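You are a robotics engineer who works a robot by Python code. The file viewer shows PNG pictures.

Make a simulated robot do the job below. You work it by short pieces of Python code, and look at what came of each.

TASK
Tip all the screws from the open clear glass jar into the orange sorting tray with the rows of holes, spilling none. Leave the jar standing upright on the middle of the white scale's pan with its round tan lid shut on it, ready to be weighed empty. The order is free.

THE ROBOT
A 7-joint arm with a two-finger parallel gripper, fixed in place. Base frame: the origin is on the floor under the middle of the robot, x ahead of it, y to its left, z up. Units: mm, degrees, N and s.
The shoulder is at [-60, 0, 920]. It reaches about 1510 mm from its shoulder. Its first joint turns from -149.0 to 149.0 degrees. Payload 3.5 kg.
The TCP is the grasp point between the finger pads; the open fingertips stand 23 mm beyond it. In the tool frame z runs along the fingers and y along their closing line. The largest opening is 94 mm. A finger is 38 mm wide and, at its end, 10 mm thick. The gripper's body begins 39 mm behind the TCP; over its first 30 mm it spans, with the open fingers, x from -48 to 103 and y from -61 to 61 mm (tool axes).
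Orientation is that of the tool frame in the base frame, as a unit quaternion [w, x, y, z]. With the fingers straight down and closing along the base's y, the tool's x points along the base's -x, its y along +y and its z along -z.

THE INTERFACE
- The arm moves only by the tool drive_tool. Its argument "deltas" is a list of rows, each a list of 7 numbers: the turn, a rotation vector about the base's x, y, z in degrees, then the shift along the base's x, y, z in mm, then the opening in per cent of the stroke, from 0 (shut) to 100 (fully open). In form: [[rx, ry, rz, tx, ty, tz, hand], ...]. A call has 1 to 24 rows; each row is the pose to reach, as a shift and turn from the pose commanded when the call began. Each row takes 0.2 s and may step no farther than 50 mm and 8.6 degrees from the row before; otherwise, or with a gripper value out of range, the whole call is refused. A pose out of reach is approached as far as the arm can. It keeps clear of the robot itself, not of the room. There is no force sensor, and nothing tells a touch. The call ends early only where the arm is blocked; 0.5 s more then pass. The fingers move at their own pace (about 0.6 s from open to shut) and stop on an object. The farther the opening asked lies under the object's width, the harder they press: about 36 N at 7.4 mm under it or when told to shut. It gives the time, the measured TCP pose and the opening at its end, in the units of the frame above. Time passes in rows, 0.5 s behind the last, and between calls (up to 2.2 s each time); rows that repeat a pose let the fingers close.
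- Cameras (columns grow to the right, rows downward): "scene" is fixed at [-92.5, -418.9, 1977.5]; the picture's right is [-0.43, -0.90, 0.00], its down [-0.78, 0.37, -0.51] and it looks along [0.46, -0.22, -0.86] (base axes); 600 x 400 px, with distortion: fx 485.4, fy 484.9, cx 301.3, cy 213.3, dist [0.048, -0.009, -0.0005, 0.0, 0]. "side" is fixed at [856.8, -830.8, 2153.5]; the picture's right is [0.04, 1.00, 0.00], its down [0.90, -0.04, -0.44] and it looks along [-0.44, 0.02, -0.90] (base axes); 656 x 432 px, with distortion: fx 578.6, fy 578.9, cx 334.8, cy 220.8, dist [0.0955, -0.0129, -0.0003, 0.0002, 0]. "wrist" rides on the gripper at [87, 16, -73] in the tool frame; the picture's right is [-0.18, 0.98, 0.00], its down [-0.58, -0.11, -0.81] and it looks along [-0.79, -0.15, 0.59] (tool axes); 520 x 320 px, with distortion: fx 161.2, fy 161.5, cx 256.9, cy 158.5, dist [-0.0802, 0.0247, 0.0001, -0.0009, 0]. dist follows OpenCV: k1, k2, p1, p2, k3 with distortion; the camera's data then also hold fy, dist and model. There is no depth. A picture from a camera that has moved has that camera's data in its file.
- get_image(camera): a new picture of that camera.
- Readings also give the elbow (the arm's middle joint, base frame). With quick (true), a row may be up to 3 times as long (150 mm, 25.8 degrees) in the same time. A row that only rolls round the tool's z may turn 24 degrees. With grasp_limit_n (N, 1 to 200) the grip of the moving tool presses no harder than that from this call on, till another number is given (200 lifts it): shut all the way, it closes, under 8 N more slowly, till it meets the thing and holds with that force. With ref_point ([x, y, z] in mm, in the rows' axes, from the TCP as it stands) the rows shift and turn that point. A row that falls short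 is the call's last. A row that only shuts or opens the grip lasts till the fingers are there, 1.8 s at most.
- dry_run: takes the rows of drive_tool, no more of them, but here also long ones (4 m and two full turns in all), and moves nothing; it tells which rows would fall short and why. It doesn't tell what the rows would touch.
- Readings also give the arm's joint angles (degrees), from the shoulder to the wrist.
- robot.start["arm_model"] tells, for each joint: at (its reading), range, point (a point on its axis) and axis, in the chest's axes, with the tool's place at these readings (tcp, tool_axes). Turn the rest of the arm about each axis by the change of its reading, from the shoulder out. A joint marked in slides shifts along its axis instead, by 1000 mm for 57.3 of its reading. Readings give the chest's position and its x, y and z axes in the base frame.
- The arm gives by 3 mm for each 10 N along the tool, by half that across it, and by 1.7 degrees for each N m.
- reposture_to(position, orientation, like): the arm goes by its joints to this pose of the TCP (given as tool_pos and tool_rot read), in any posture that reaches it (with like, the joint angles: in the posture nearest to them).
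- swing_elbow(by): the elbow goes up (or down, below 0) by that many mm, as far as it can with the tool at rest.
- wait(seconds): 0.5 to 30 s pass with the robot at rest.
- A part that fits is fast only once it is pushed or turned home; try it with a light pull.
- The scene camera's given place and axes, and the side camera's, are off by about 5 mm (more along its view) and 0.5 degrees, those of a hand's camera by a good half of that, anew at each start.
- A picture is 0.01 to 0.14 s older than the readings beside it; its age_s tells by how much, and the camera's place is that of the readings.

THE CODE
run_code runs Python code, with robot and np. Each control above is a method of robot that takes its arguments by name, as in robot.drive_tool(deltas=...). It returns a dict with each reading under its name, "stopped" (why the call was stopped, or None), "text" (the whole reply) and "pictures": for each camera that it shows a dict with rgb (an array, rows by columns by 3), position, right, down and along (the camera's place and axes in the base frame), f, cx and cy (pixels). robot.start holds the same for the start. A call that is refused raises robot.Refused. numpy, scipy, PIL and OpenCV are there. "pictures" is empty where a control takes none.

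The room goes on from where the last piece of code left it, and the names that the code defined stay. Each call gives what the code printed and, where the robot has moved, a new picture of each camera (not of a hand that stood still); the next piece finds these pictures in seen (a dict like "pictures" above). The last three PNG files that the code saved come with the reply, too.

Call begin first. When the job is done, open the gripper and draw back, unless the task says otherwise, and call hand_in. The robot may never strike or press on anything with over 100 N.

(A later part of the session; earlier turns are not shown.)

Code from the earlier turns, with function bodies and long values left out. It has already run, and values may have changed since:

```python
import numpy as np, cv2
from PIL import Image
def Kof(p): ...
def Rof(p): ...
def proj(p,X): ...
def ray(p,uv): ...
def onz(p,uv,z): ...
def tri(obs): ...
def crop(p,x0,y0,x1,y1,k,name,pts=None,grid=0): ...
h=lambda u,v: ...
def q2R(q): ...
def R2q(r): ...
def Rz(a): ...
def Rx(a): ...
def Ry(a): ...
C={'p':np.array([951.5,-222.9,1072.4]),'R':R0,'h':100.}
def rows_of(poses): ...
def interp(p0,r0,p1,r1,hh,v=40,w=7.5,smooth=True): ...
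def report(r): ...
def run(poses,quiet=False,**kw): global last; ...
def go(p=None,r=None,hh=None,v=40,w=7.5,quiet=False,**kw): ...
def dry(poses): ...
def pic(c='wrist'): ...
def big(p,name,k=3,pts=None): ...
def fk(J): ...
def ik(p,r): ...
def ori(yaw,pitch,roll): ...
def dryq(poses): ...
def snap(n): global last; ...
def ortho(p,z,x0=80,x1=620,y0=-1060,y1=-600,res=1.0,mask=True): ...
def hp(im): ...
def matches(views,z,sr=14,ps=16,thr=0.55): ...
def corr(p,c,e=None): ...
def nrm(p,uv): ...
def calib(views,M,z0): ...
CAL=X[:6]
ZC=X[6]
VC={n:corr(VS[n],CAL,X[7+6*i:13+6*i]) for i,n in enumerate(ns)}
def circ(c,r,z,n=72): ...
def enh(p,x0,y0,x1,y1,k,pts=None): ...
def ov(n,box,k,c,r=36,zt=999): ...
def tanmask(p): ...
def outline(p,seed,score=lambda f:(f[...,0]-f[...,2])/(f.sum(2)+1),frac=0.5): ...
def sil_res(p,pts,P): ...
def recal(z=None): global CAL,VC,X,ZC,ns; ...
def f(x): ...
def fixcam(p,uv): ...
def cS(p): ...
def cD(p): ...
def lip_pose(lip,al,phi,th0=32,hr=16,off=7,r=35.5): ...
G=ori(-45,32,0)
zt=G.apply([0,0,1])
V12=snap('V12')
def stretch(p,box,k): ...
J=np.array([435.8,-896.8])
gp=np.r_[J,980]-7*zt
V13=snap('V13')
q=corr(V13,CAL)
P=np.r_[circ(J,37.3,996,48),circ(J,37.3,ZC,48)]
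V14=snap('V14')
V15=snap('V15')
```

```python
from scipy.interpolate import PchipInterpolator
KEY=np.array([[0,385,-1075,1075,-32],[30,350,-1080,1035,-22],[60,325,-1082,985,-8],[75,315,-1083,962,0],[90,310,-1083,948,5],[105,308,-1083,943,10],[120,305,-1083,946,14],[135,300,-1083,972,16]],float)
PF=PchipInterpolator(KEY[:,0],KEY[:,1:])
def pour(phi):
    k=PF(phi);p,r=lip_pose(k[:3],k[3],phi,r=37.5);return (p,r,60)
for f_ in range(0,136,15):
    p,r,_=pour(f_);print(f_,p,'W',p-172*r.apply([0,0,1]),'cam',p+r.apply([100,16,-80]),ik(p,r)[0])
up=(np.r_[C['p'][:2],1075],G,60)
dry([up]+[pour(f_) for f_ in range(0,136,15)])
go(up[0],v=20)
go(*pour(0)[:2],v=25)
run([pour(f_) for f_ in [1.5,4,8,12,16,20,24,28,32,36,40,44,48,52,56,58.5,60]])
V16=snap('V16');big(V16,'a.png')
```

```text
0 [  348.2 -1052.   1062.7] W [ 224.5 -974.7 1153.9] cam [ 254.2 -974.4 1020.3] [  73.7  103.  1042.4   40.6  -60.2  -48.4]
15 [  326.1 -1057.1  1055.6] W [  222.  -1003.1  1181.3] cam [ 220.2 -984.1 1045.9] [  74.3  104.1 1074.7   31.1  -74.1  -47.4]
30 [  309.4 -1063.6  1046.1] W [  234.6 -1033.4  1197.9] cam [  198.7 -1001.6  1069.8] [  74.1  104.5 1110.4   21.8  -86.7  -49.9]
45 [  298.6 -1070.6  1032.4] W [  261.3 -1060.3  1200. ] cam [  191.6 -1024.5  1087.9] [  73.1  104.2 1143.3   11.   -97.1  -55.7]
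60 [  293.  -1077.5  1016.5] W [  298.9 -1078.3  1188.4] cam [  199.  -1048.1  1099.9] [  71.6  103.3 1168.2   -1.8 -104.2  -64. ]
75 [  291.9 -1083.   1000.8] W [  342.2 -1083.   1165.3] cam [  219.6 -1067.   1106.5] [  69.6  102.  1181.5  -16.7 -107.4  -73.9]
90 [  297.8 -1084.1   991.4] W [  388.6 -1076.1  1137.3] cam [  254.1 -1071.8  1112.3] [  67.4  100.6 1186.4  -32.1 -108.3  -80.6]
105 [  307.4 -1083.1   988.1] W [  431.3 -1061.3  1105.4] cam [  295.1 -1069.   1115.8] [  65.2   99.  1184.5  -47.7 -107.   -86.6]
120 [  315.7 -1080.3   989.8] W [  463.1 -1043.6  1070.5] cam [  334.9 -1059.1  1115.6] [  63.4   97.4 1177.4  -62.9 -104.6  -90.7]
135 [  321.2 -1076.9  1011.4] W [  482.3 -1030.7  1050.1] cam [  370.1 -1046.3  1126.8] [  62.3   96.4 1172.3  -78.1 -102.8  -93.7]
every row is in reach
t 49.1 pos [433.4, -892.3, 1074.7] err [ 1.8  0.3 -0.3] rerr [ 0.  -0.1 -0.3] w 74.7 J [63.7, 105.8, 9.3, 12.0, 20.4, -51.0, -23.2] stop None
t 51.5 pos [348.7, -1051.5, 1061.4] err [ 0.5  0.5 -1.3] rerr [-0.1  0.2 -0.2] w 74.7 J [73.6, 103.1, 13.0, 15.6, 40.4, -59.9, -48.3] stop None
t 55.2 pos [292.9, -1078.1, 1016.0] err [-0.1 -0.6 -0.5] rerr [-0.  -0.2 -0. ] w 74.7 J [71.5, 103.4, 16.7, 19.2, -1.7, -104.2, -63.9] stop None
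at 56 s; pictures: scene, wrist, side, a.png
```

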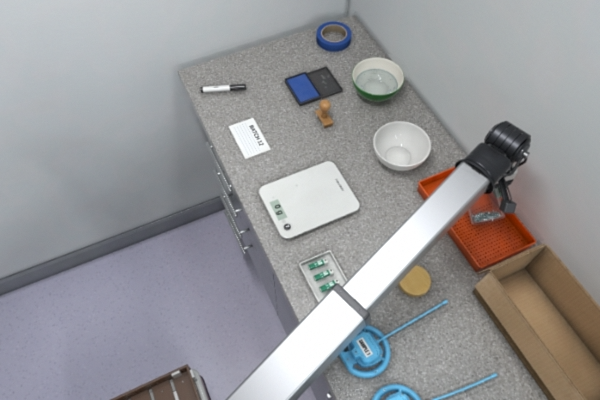

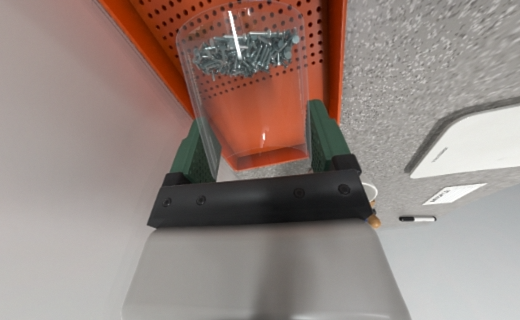

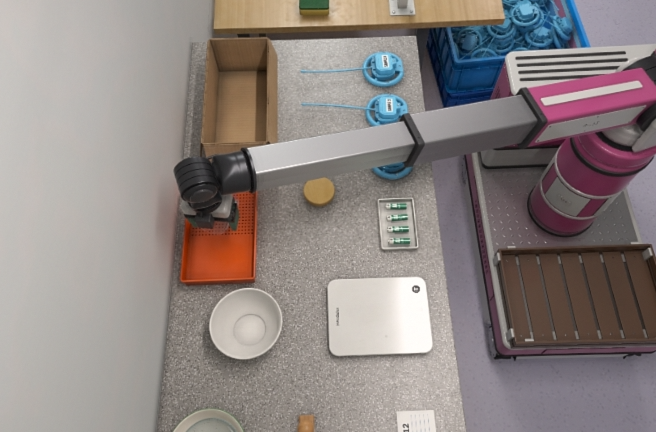

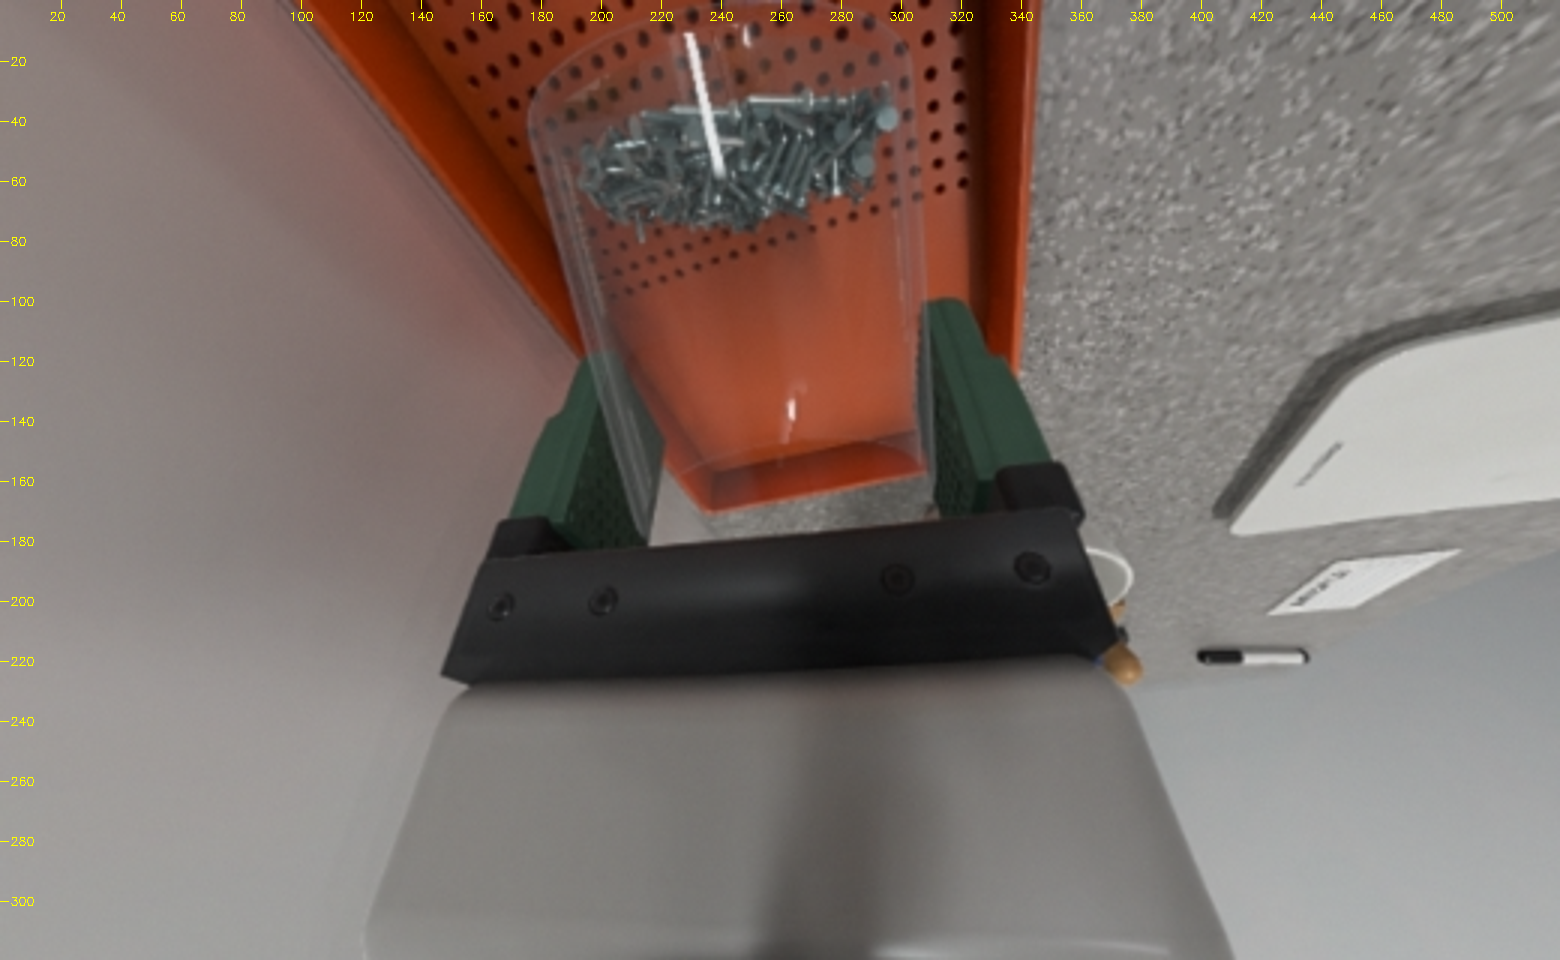

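```python
q=corr(V16,CAL)
print('floor corner',tri([(q,(236.5,157)),(VC['V3'],(277,161)),(VC['V2'],(275,164.5))]))
print('top corner',tri([(q,(235.5,170)),(VC['V3'],(282,170)),(VC['V2'],(280,173))]))
run([pour(f_) for f_ in np.linspace(60,90,19)[1:]])
V17=snap('V17');big(V17,'a.png')
```

```text
floor corner (array([  402.5, -1151.7,   924.1]), [1.7, 0.3, 1.6])
top corner (array([  413.2, -1157. ,   945. ]), [0.4, 0.4, 0.2])
t 59.8 pos [298.5, -1083.6, 991.0] err [ 0.7  0.5 -0.4] rerr [ 0.  -0.   0.1] w 74.7 J [67.3, 100.7, 17.3, 19.7, -32.1, -108.4, -80.6] stop None
at 60 s; pictures: scene, wrist, side, a.png
```

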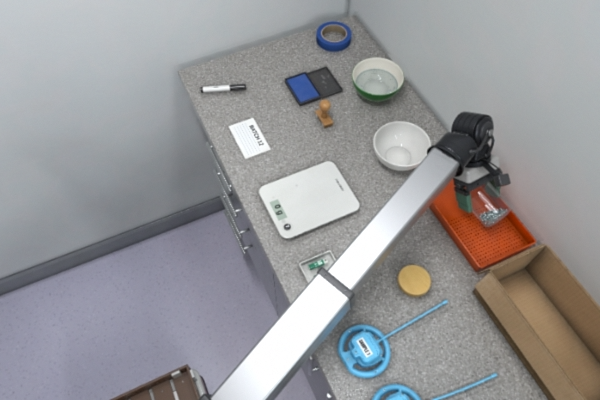

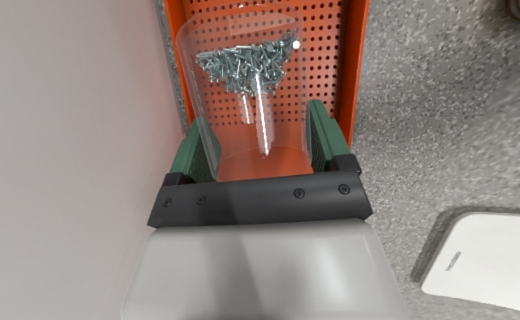

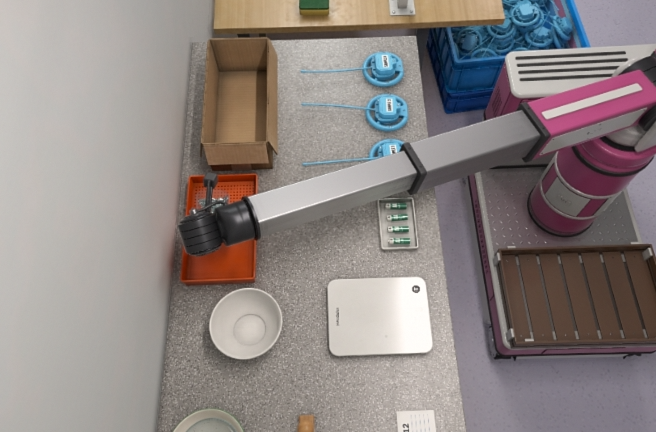

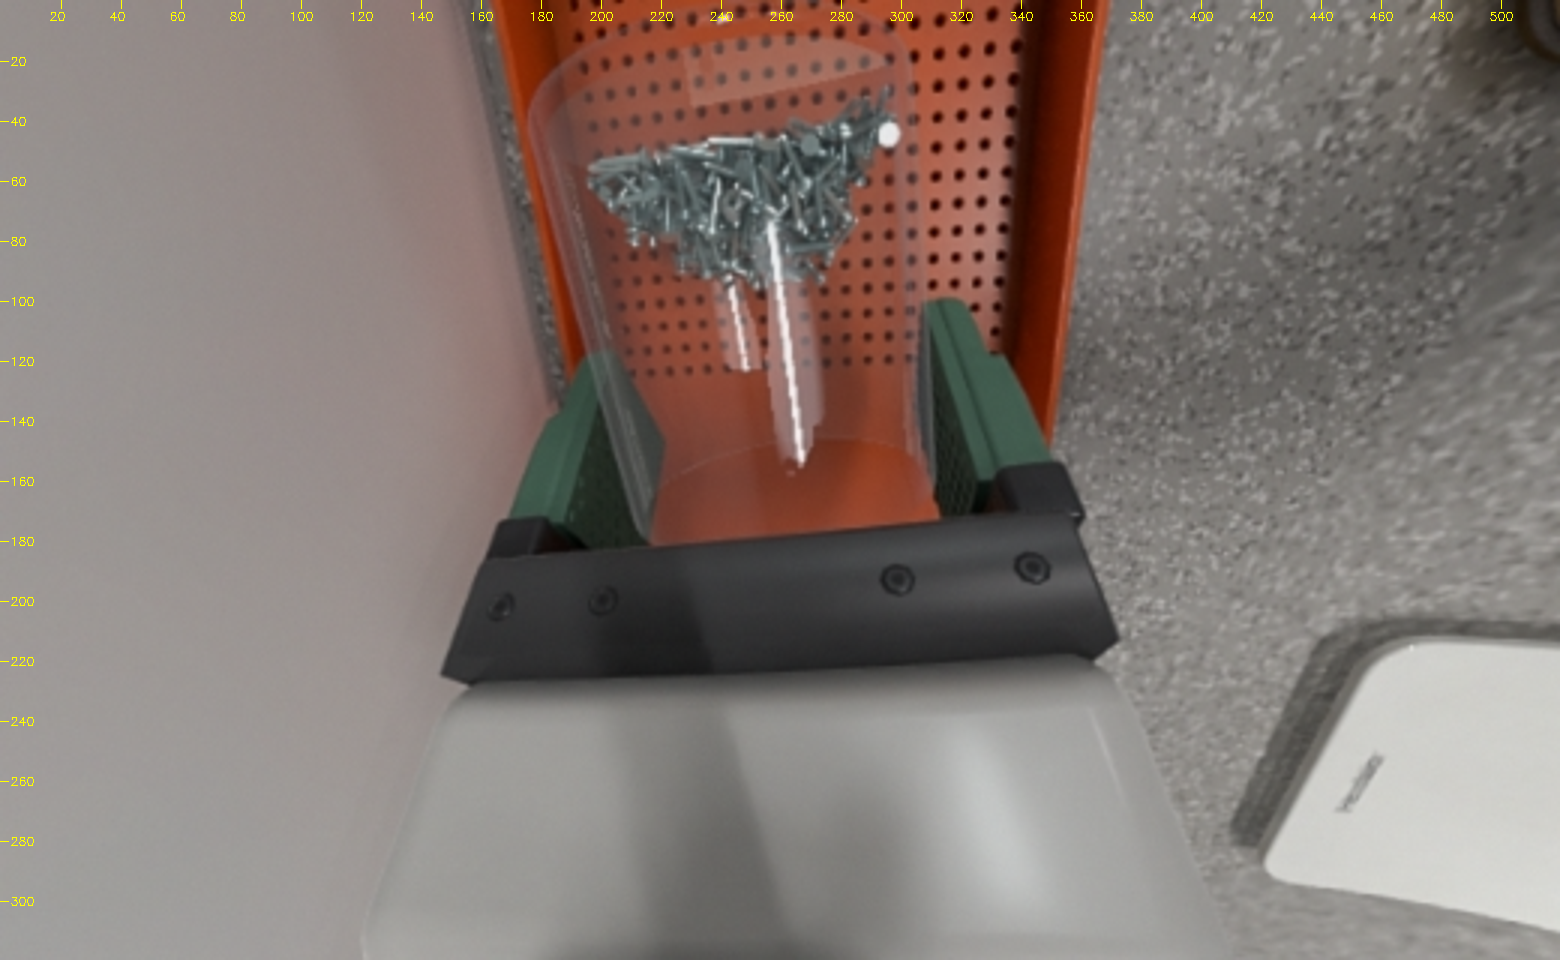

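```python
KEY=np.array([[0,385,-1075,1075,-32],[30,350,-1080,1035,-22],[60,325,-1082,985,-8],[75,315,-1083,962,0],[90,310,-1083,948,5],[105,303,-1083,943,10],[120,298,-1083,946,14],[135,290,-1083,972,16]],float)
PF=PchipInterpolator(KEY[:,0],KEY[:,1:])
run([pour(f_) for f_ in np.linspace(90,108,25)[1:]])
V18=snap('V18');big(V18,'a.png')
```

```text
t 65.6 pos [303.5, -1083.9, 989.6] err [-0.1 -1.2  1.4] rerr [-0.  -0.1 -0.1] w 74.7 J [65.0, 98.8, 17.2, 19.5, -50.8, -106.5, -87.5] stop None
at 66 s; pictures: scene, wrist, side, a.png
```

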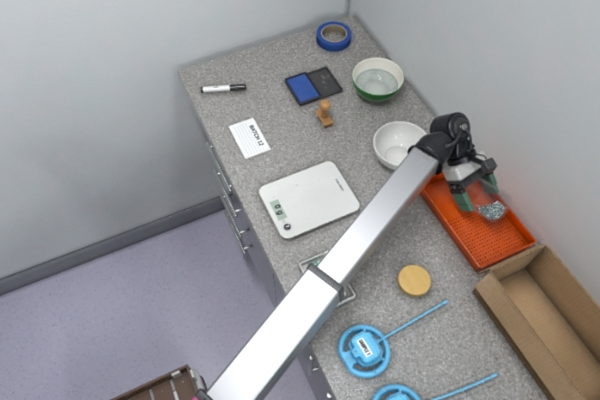

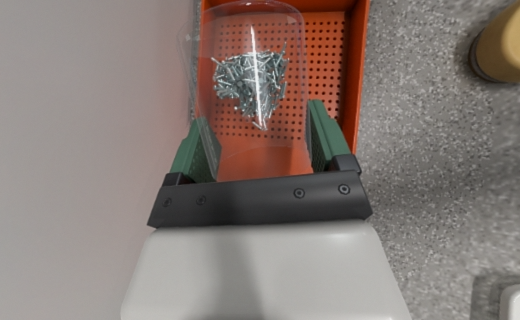

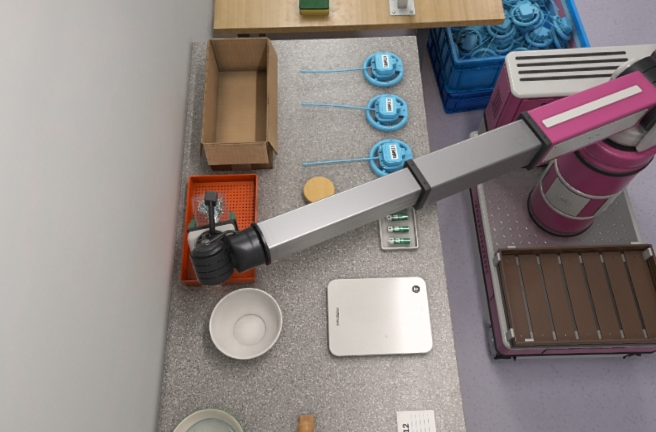

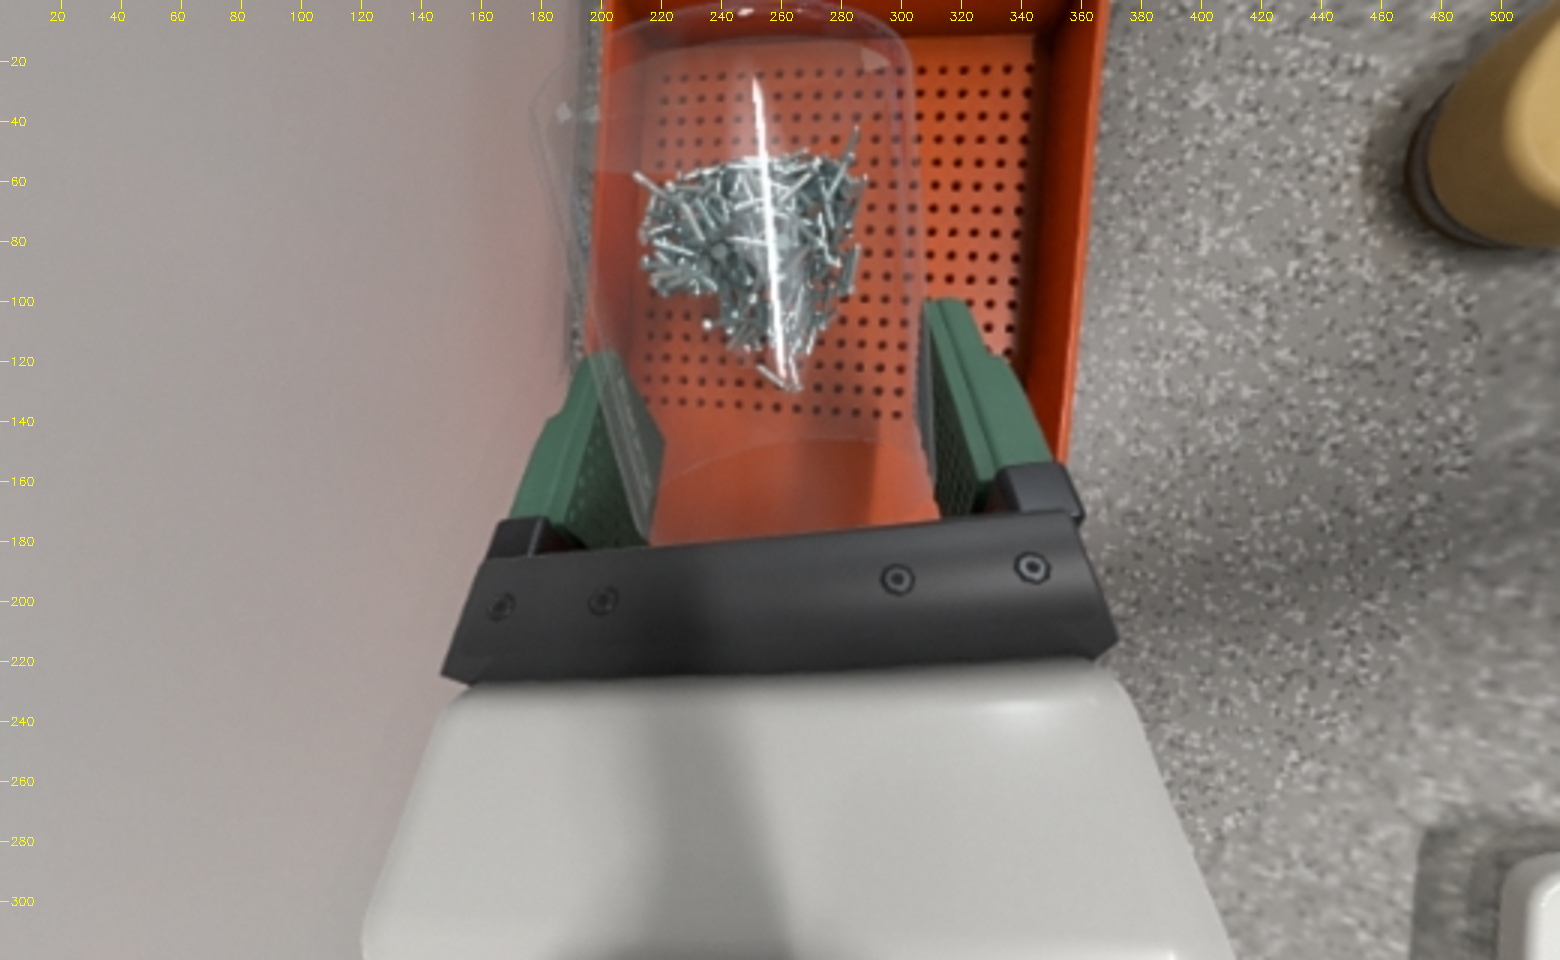

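```python
run([pour(f_) for f_ in np.linspace(108,118,25)[1:]])
V19=snap('V19');big(V19,'a.png')
```

```text
t 71.3 pos [309.1, -1081.4, 990.5] err [ 1.1 -0.6  1.1] rerr [ 0.1  0.1 -0.1] w 74.7 J [63.8, 97.7, 17.0, 19.3, -61.0, -104.9, -90.4] stop None
at 72 s; pictures: scene, wrist, side, a.png
```

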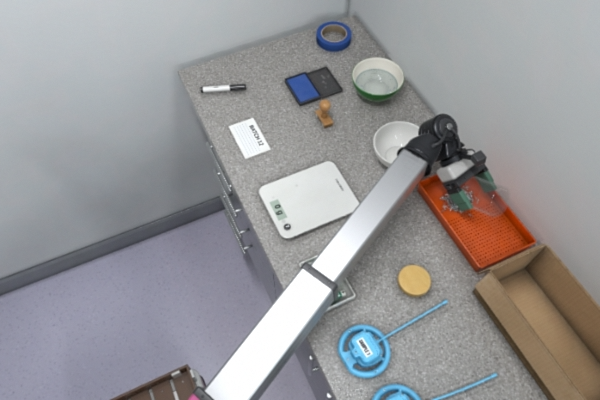

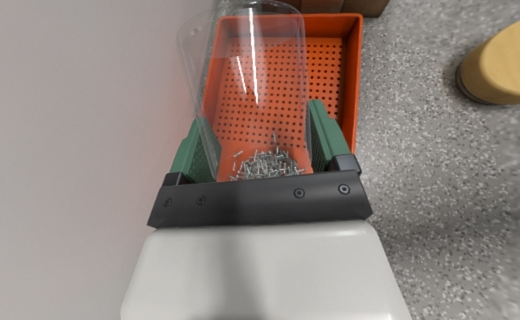

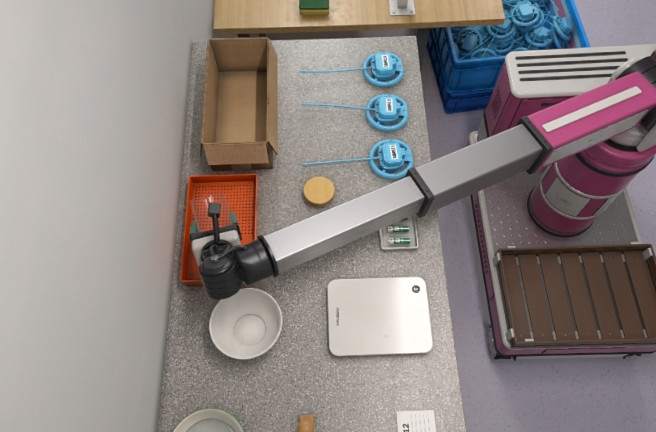

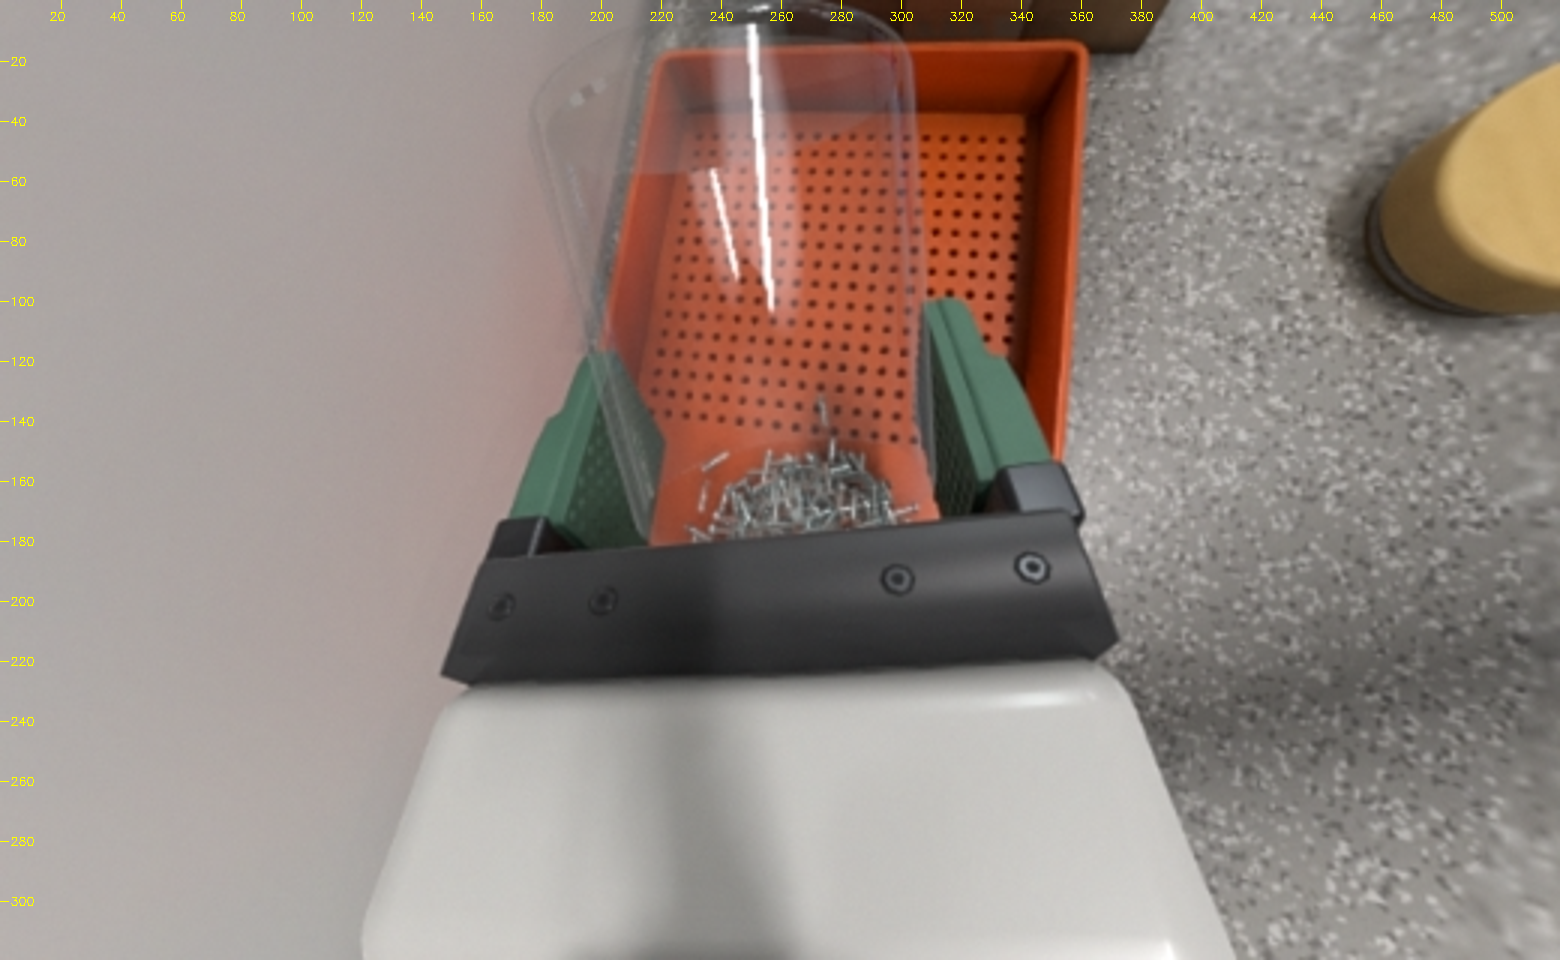

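```python
run([pour(f_) for f_ in np.linspace(118,130,17)[1:]])
V20=snap('V20')
Image.fromarray(np.hstack([crop(V19,170,0,340,190,4,None,grid=10),crop(V20,170,0,340,190,4,None,grid=10)])).save('a.png')
```

```text
t 75.7 pos [312.5, -1078.9, 1001.4] err [ 1.6 -0.9  0.1] rerr [ 0.1 -0.2 -0.2] w 74.6 J [62.9, 96.8, 16.9, 19.2, -72.9, -103.2, -92.8] stop None
at 76 s; pictures: scene, wrist, side, a.png
```

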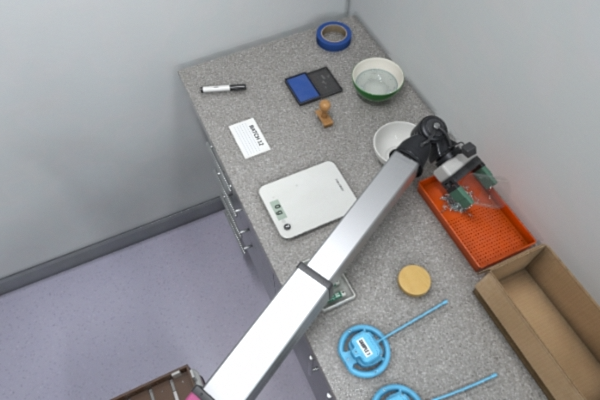

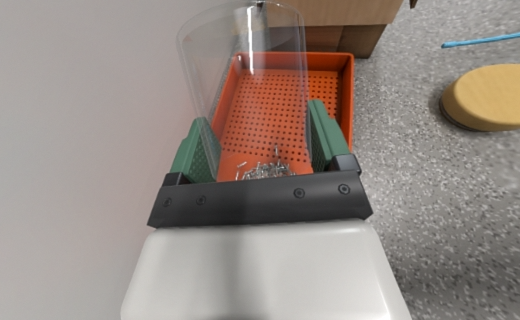

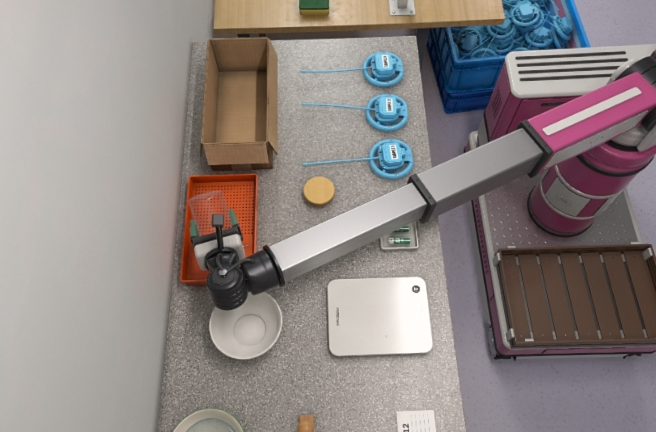

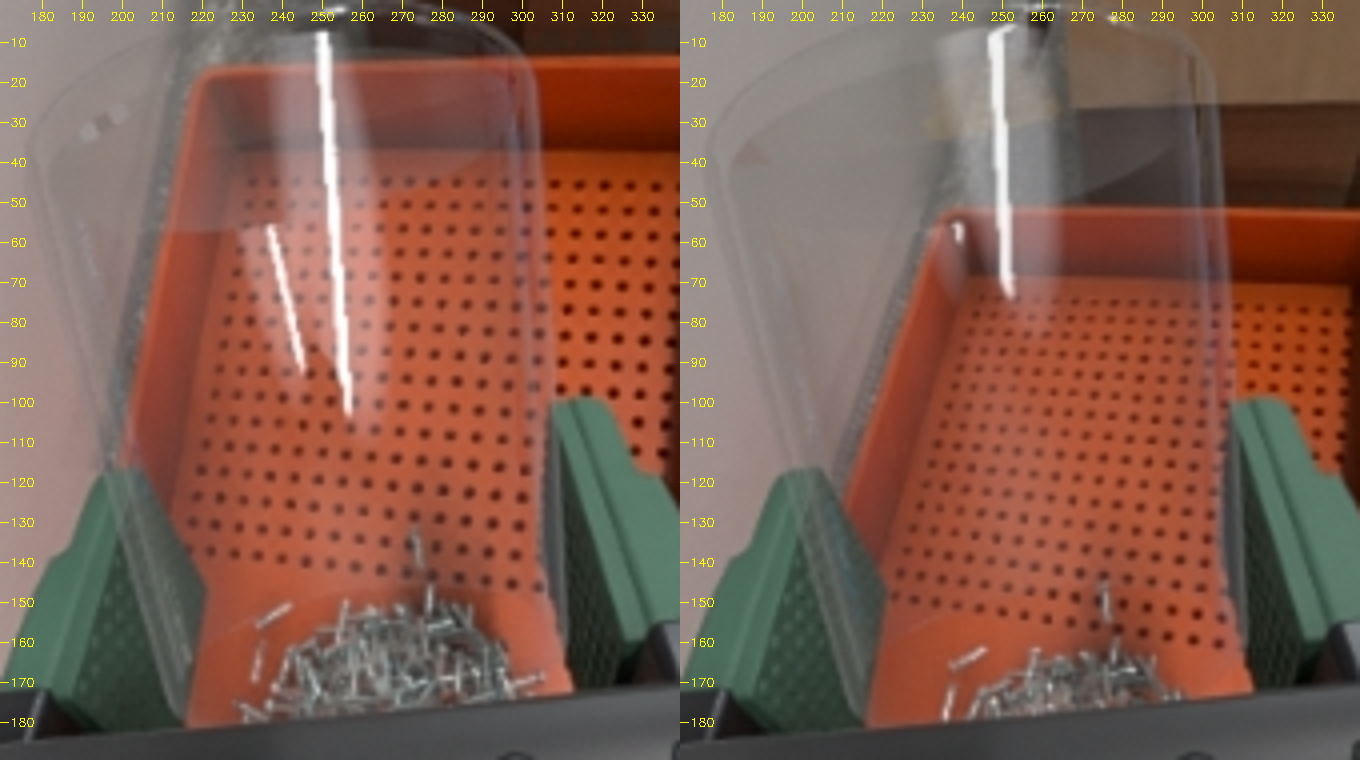

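```python
go(C['p']+[0,0,25],v=10)
ps=[]
for f_ in np.r_[129,127,np.arange(124,3,-5),2,0]:
    p,r,hh=pour(f_); dz=np.interp(f_,[0,60,100,130],[0,20,40,25]); ps.append((p+[0,0,dz],r,hh))
run(ps)
V21=snap('V21')
go([340,-860,1060],ori(-62,32,0),v=25)
V22=snap('V22');big(V22,'a.png')
crop(cS(pic('scene')),400,140,560,290,7,'b.png',grid=10);crop(pic('side'),165,160,300,300,7,'c.png',grid=10);
```

```text
t 77.5 pos [312.1, -1078.7, 1026.2] err [ 1.2 -0.7 -0.1] rerr [ 0.1 -0.2 -0.1] w 74.6 J [62.8, 98.0, 17.0, 19.3, -73.2, -103.6, -94.0] stop None
t 84.0 pos [348.6, -1052.4, 1063.6] err [ 0.4 -0.4  0.9] rerr [ 0.3  0.2 -0.1] w 74.6 J [73.6, 103.2, 13.3, 15.4, 40.3, -60.4, -48.0] stop None
t 86.9 pos [340.5, -860.9, 1061.5] err [ 0.5 -0.9  1.5] rerr [ 0.1 -0.3  0. ] w 74.6 J [65.5, 106.2, 7.5, 9.5, 4.4, -48.4, -4.8] stop None
at 87 s; pictures: scene, wrist, side, a.png, b.png, c.png
```

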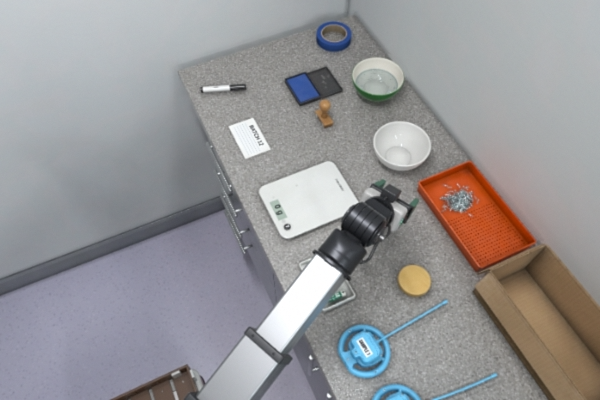

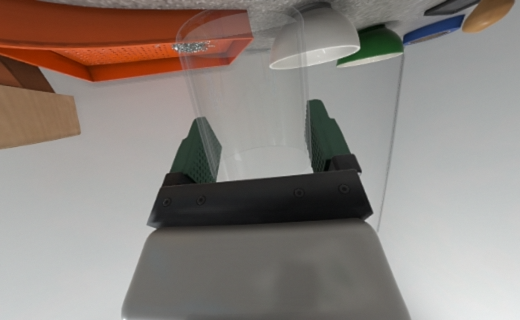

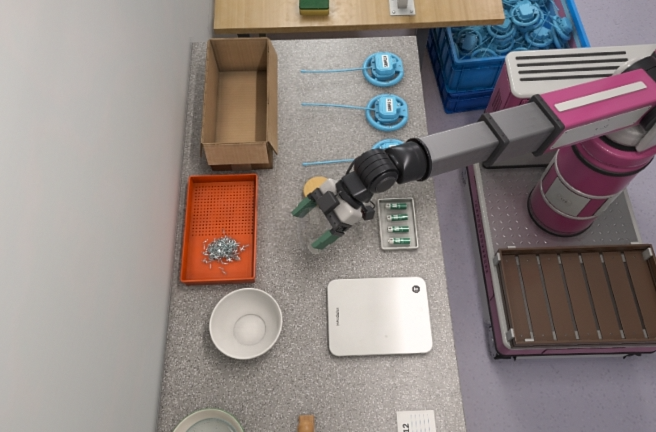

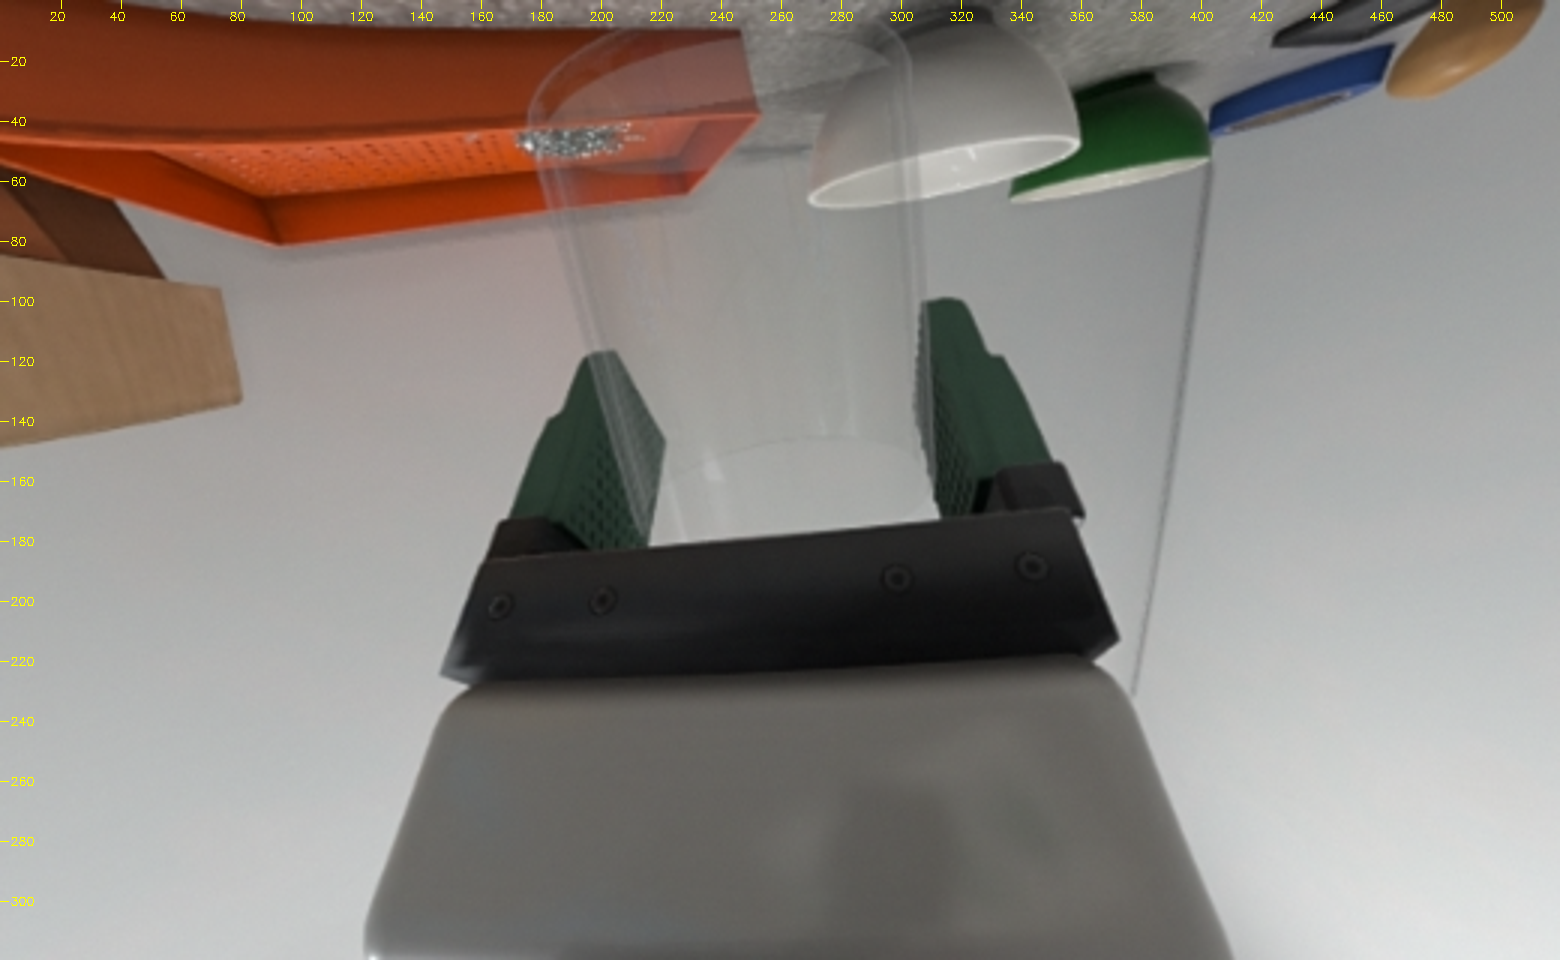

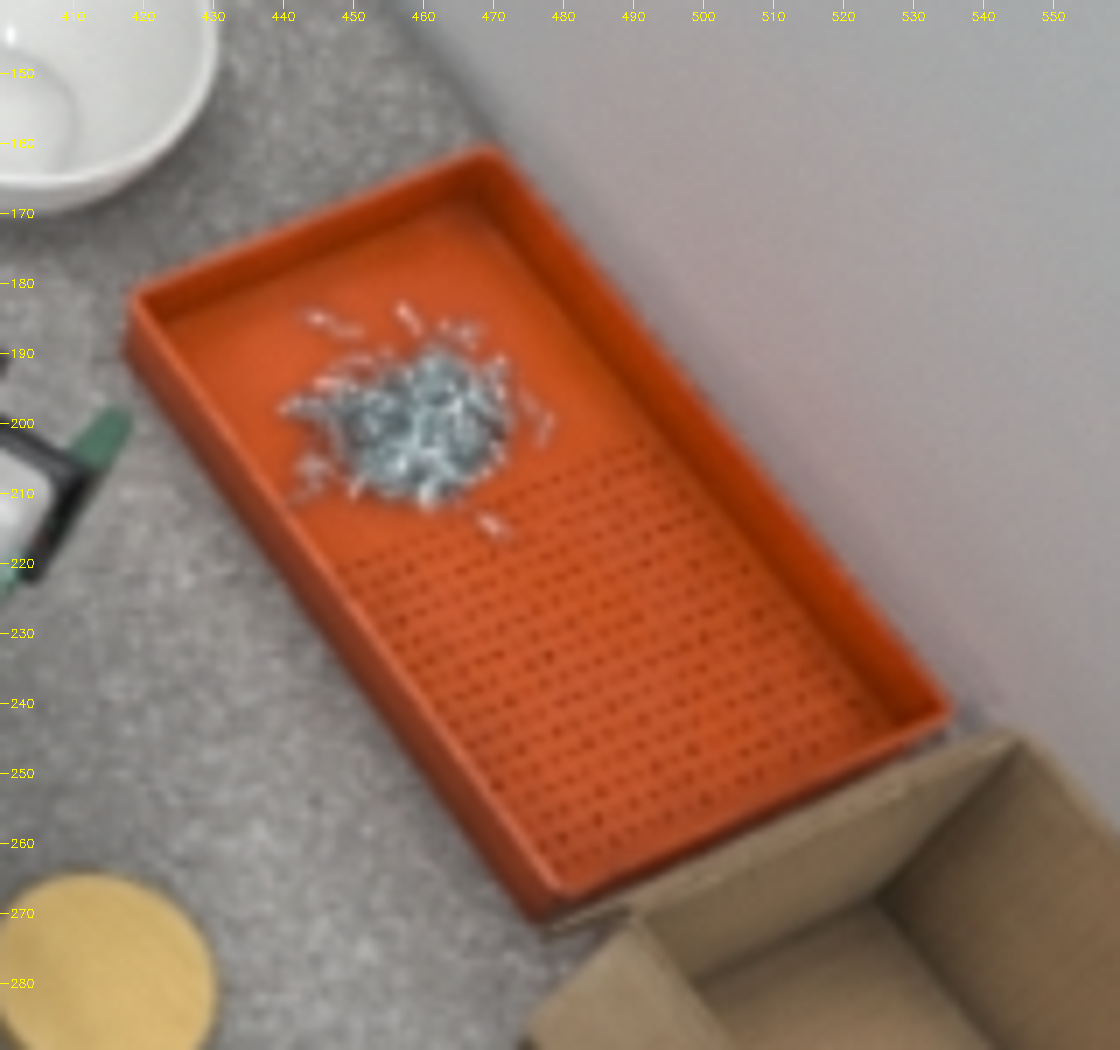

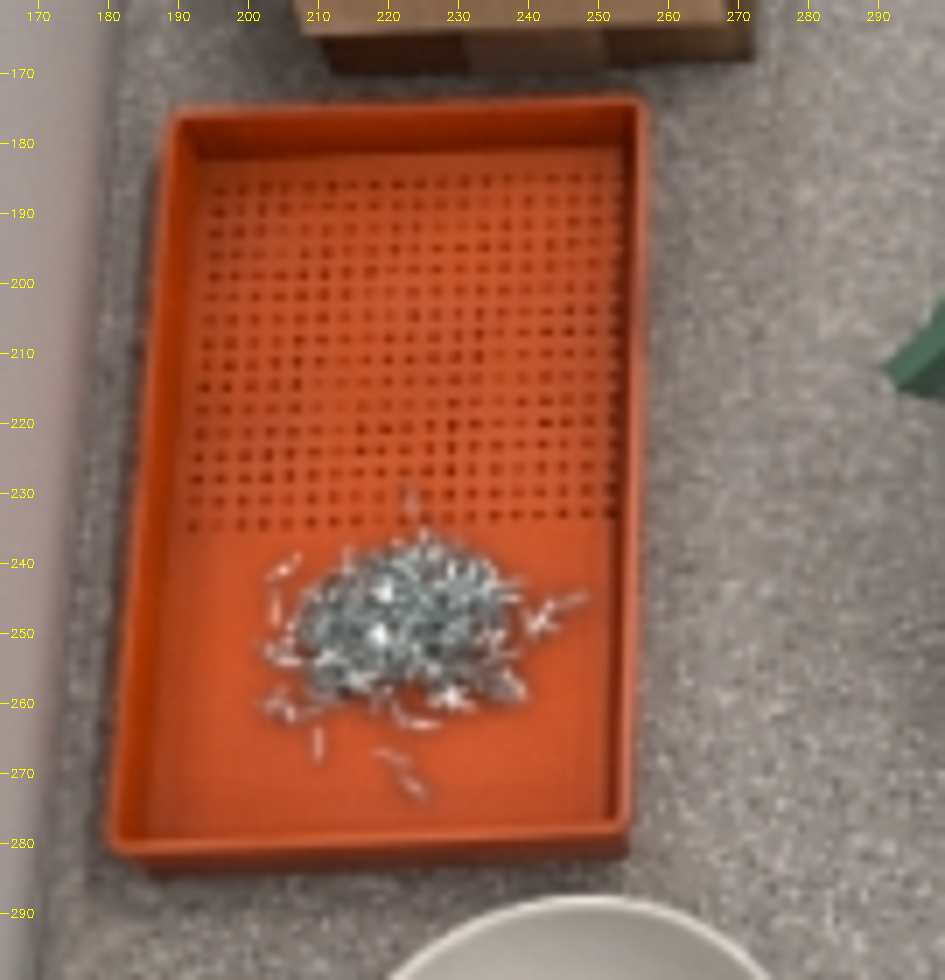

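```python
J=np.array([345,-895.]);G=ori(-62,32,0);zt=G.apply([0,0,1]);gp=np.r_[J,980]-7*zt
go(gp+[0,0,20],G,v=20)
go(gp+[0,0,4],G,v=6)
go(gp+[0,0,-0.5],G,v=1.5)
V23=snap('V23')
run([(C['p'],G,80),(C['p'],G,84),(C['p'],G,90),(C['p'],G,100),(C['p'],G,100)])
V24=snap('V24')
go(gp-40*zt,G,v=10);V25=snap('V25')
go(gp-75*zt,G,v=15);V26=snap('V26')
P=np.r_[circ(J,37.5,996,48),circ(J,37.5,ZC,48)]
Image.fromarray(np.hstack([crop(V23,165,0,345,200,4,None,grid=10),crop(V24,165,0,345,200,4,None,proj(corr(V24,CAL),P),grid=10)])).save('a.png')
q=corr(V25,CAL)
Image.fromarray(np.hstack([crop(q,185,0,315,150,6,None,proj(q,P),grid=10),stretch(q,(185,0,315,150),6)])).save('b.png')
```

```text
t 89.2 pos [342.9, -888.4, 1003.2] err [ 0.7  1.4 -0.5] rerr [ 0.1 -0.2  0.2] w 74.6 J [66.3, 102.0, 7.9, 9.8, 5.6, -44.3, -6.3] stop None
t 90.5 pos [341.6, -890.8, 987.7] err [-0.6 -1.  -0. ] rerr [ 0.1 -0.2  0.2] w 74.6 J [66.4, 101.0, 7.8, 9.7, 5.8, -43.2, -6.6] stop None
t 91.6 pos [342.4, -891.6, 984.0] err [ 0.2 -1.8  0.8] rerr [ 0.  -0.2  0.3] w 74.6 J [66.3, 100.7, 7.8, 9.7, 5.8, -42.9, -6.6] stop None
t 93.7 pos [342.7, -891.4, 983.9] err [ 0.5 -1.6  0.7] rerr [ 0.2 -0.2 -0.1] w 93.6 J [66.3, 100.7, 7.8, 9.7, 5.4, -43.0, -6.0] stop None
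t 95.9 pos [325.6, -860.2, 1006.2] err [-0.7 -0.4  1.3] rerr [ 0.2 -0.2 -0.1] w 93.6 J [66.4, 102.7, 7.0, 8.9, 5.4, -44.9, -6.0] stop None
t 97.8 pos [313.8, -833.9, 1024.9] err [ 1.4 -0.3  1.4] rerr [ 0.2 -0.2 -0.1] w 93.6 J [66.5, 104.4, 6.3, 8.2, 5.4, -46.7, -5.9] stop None
at 98 s; pictures: scene, wrist, side, a.png, b.png
```

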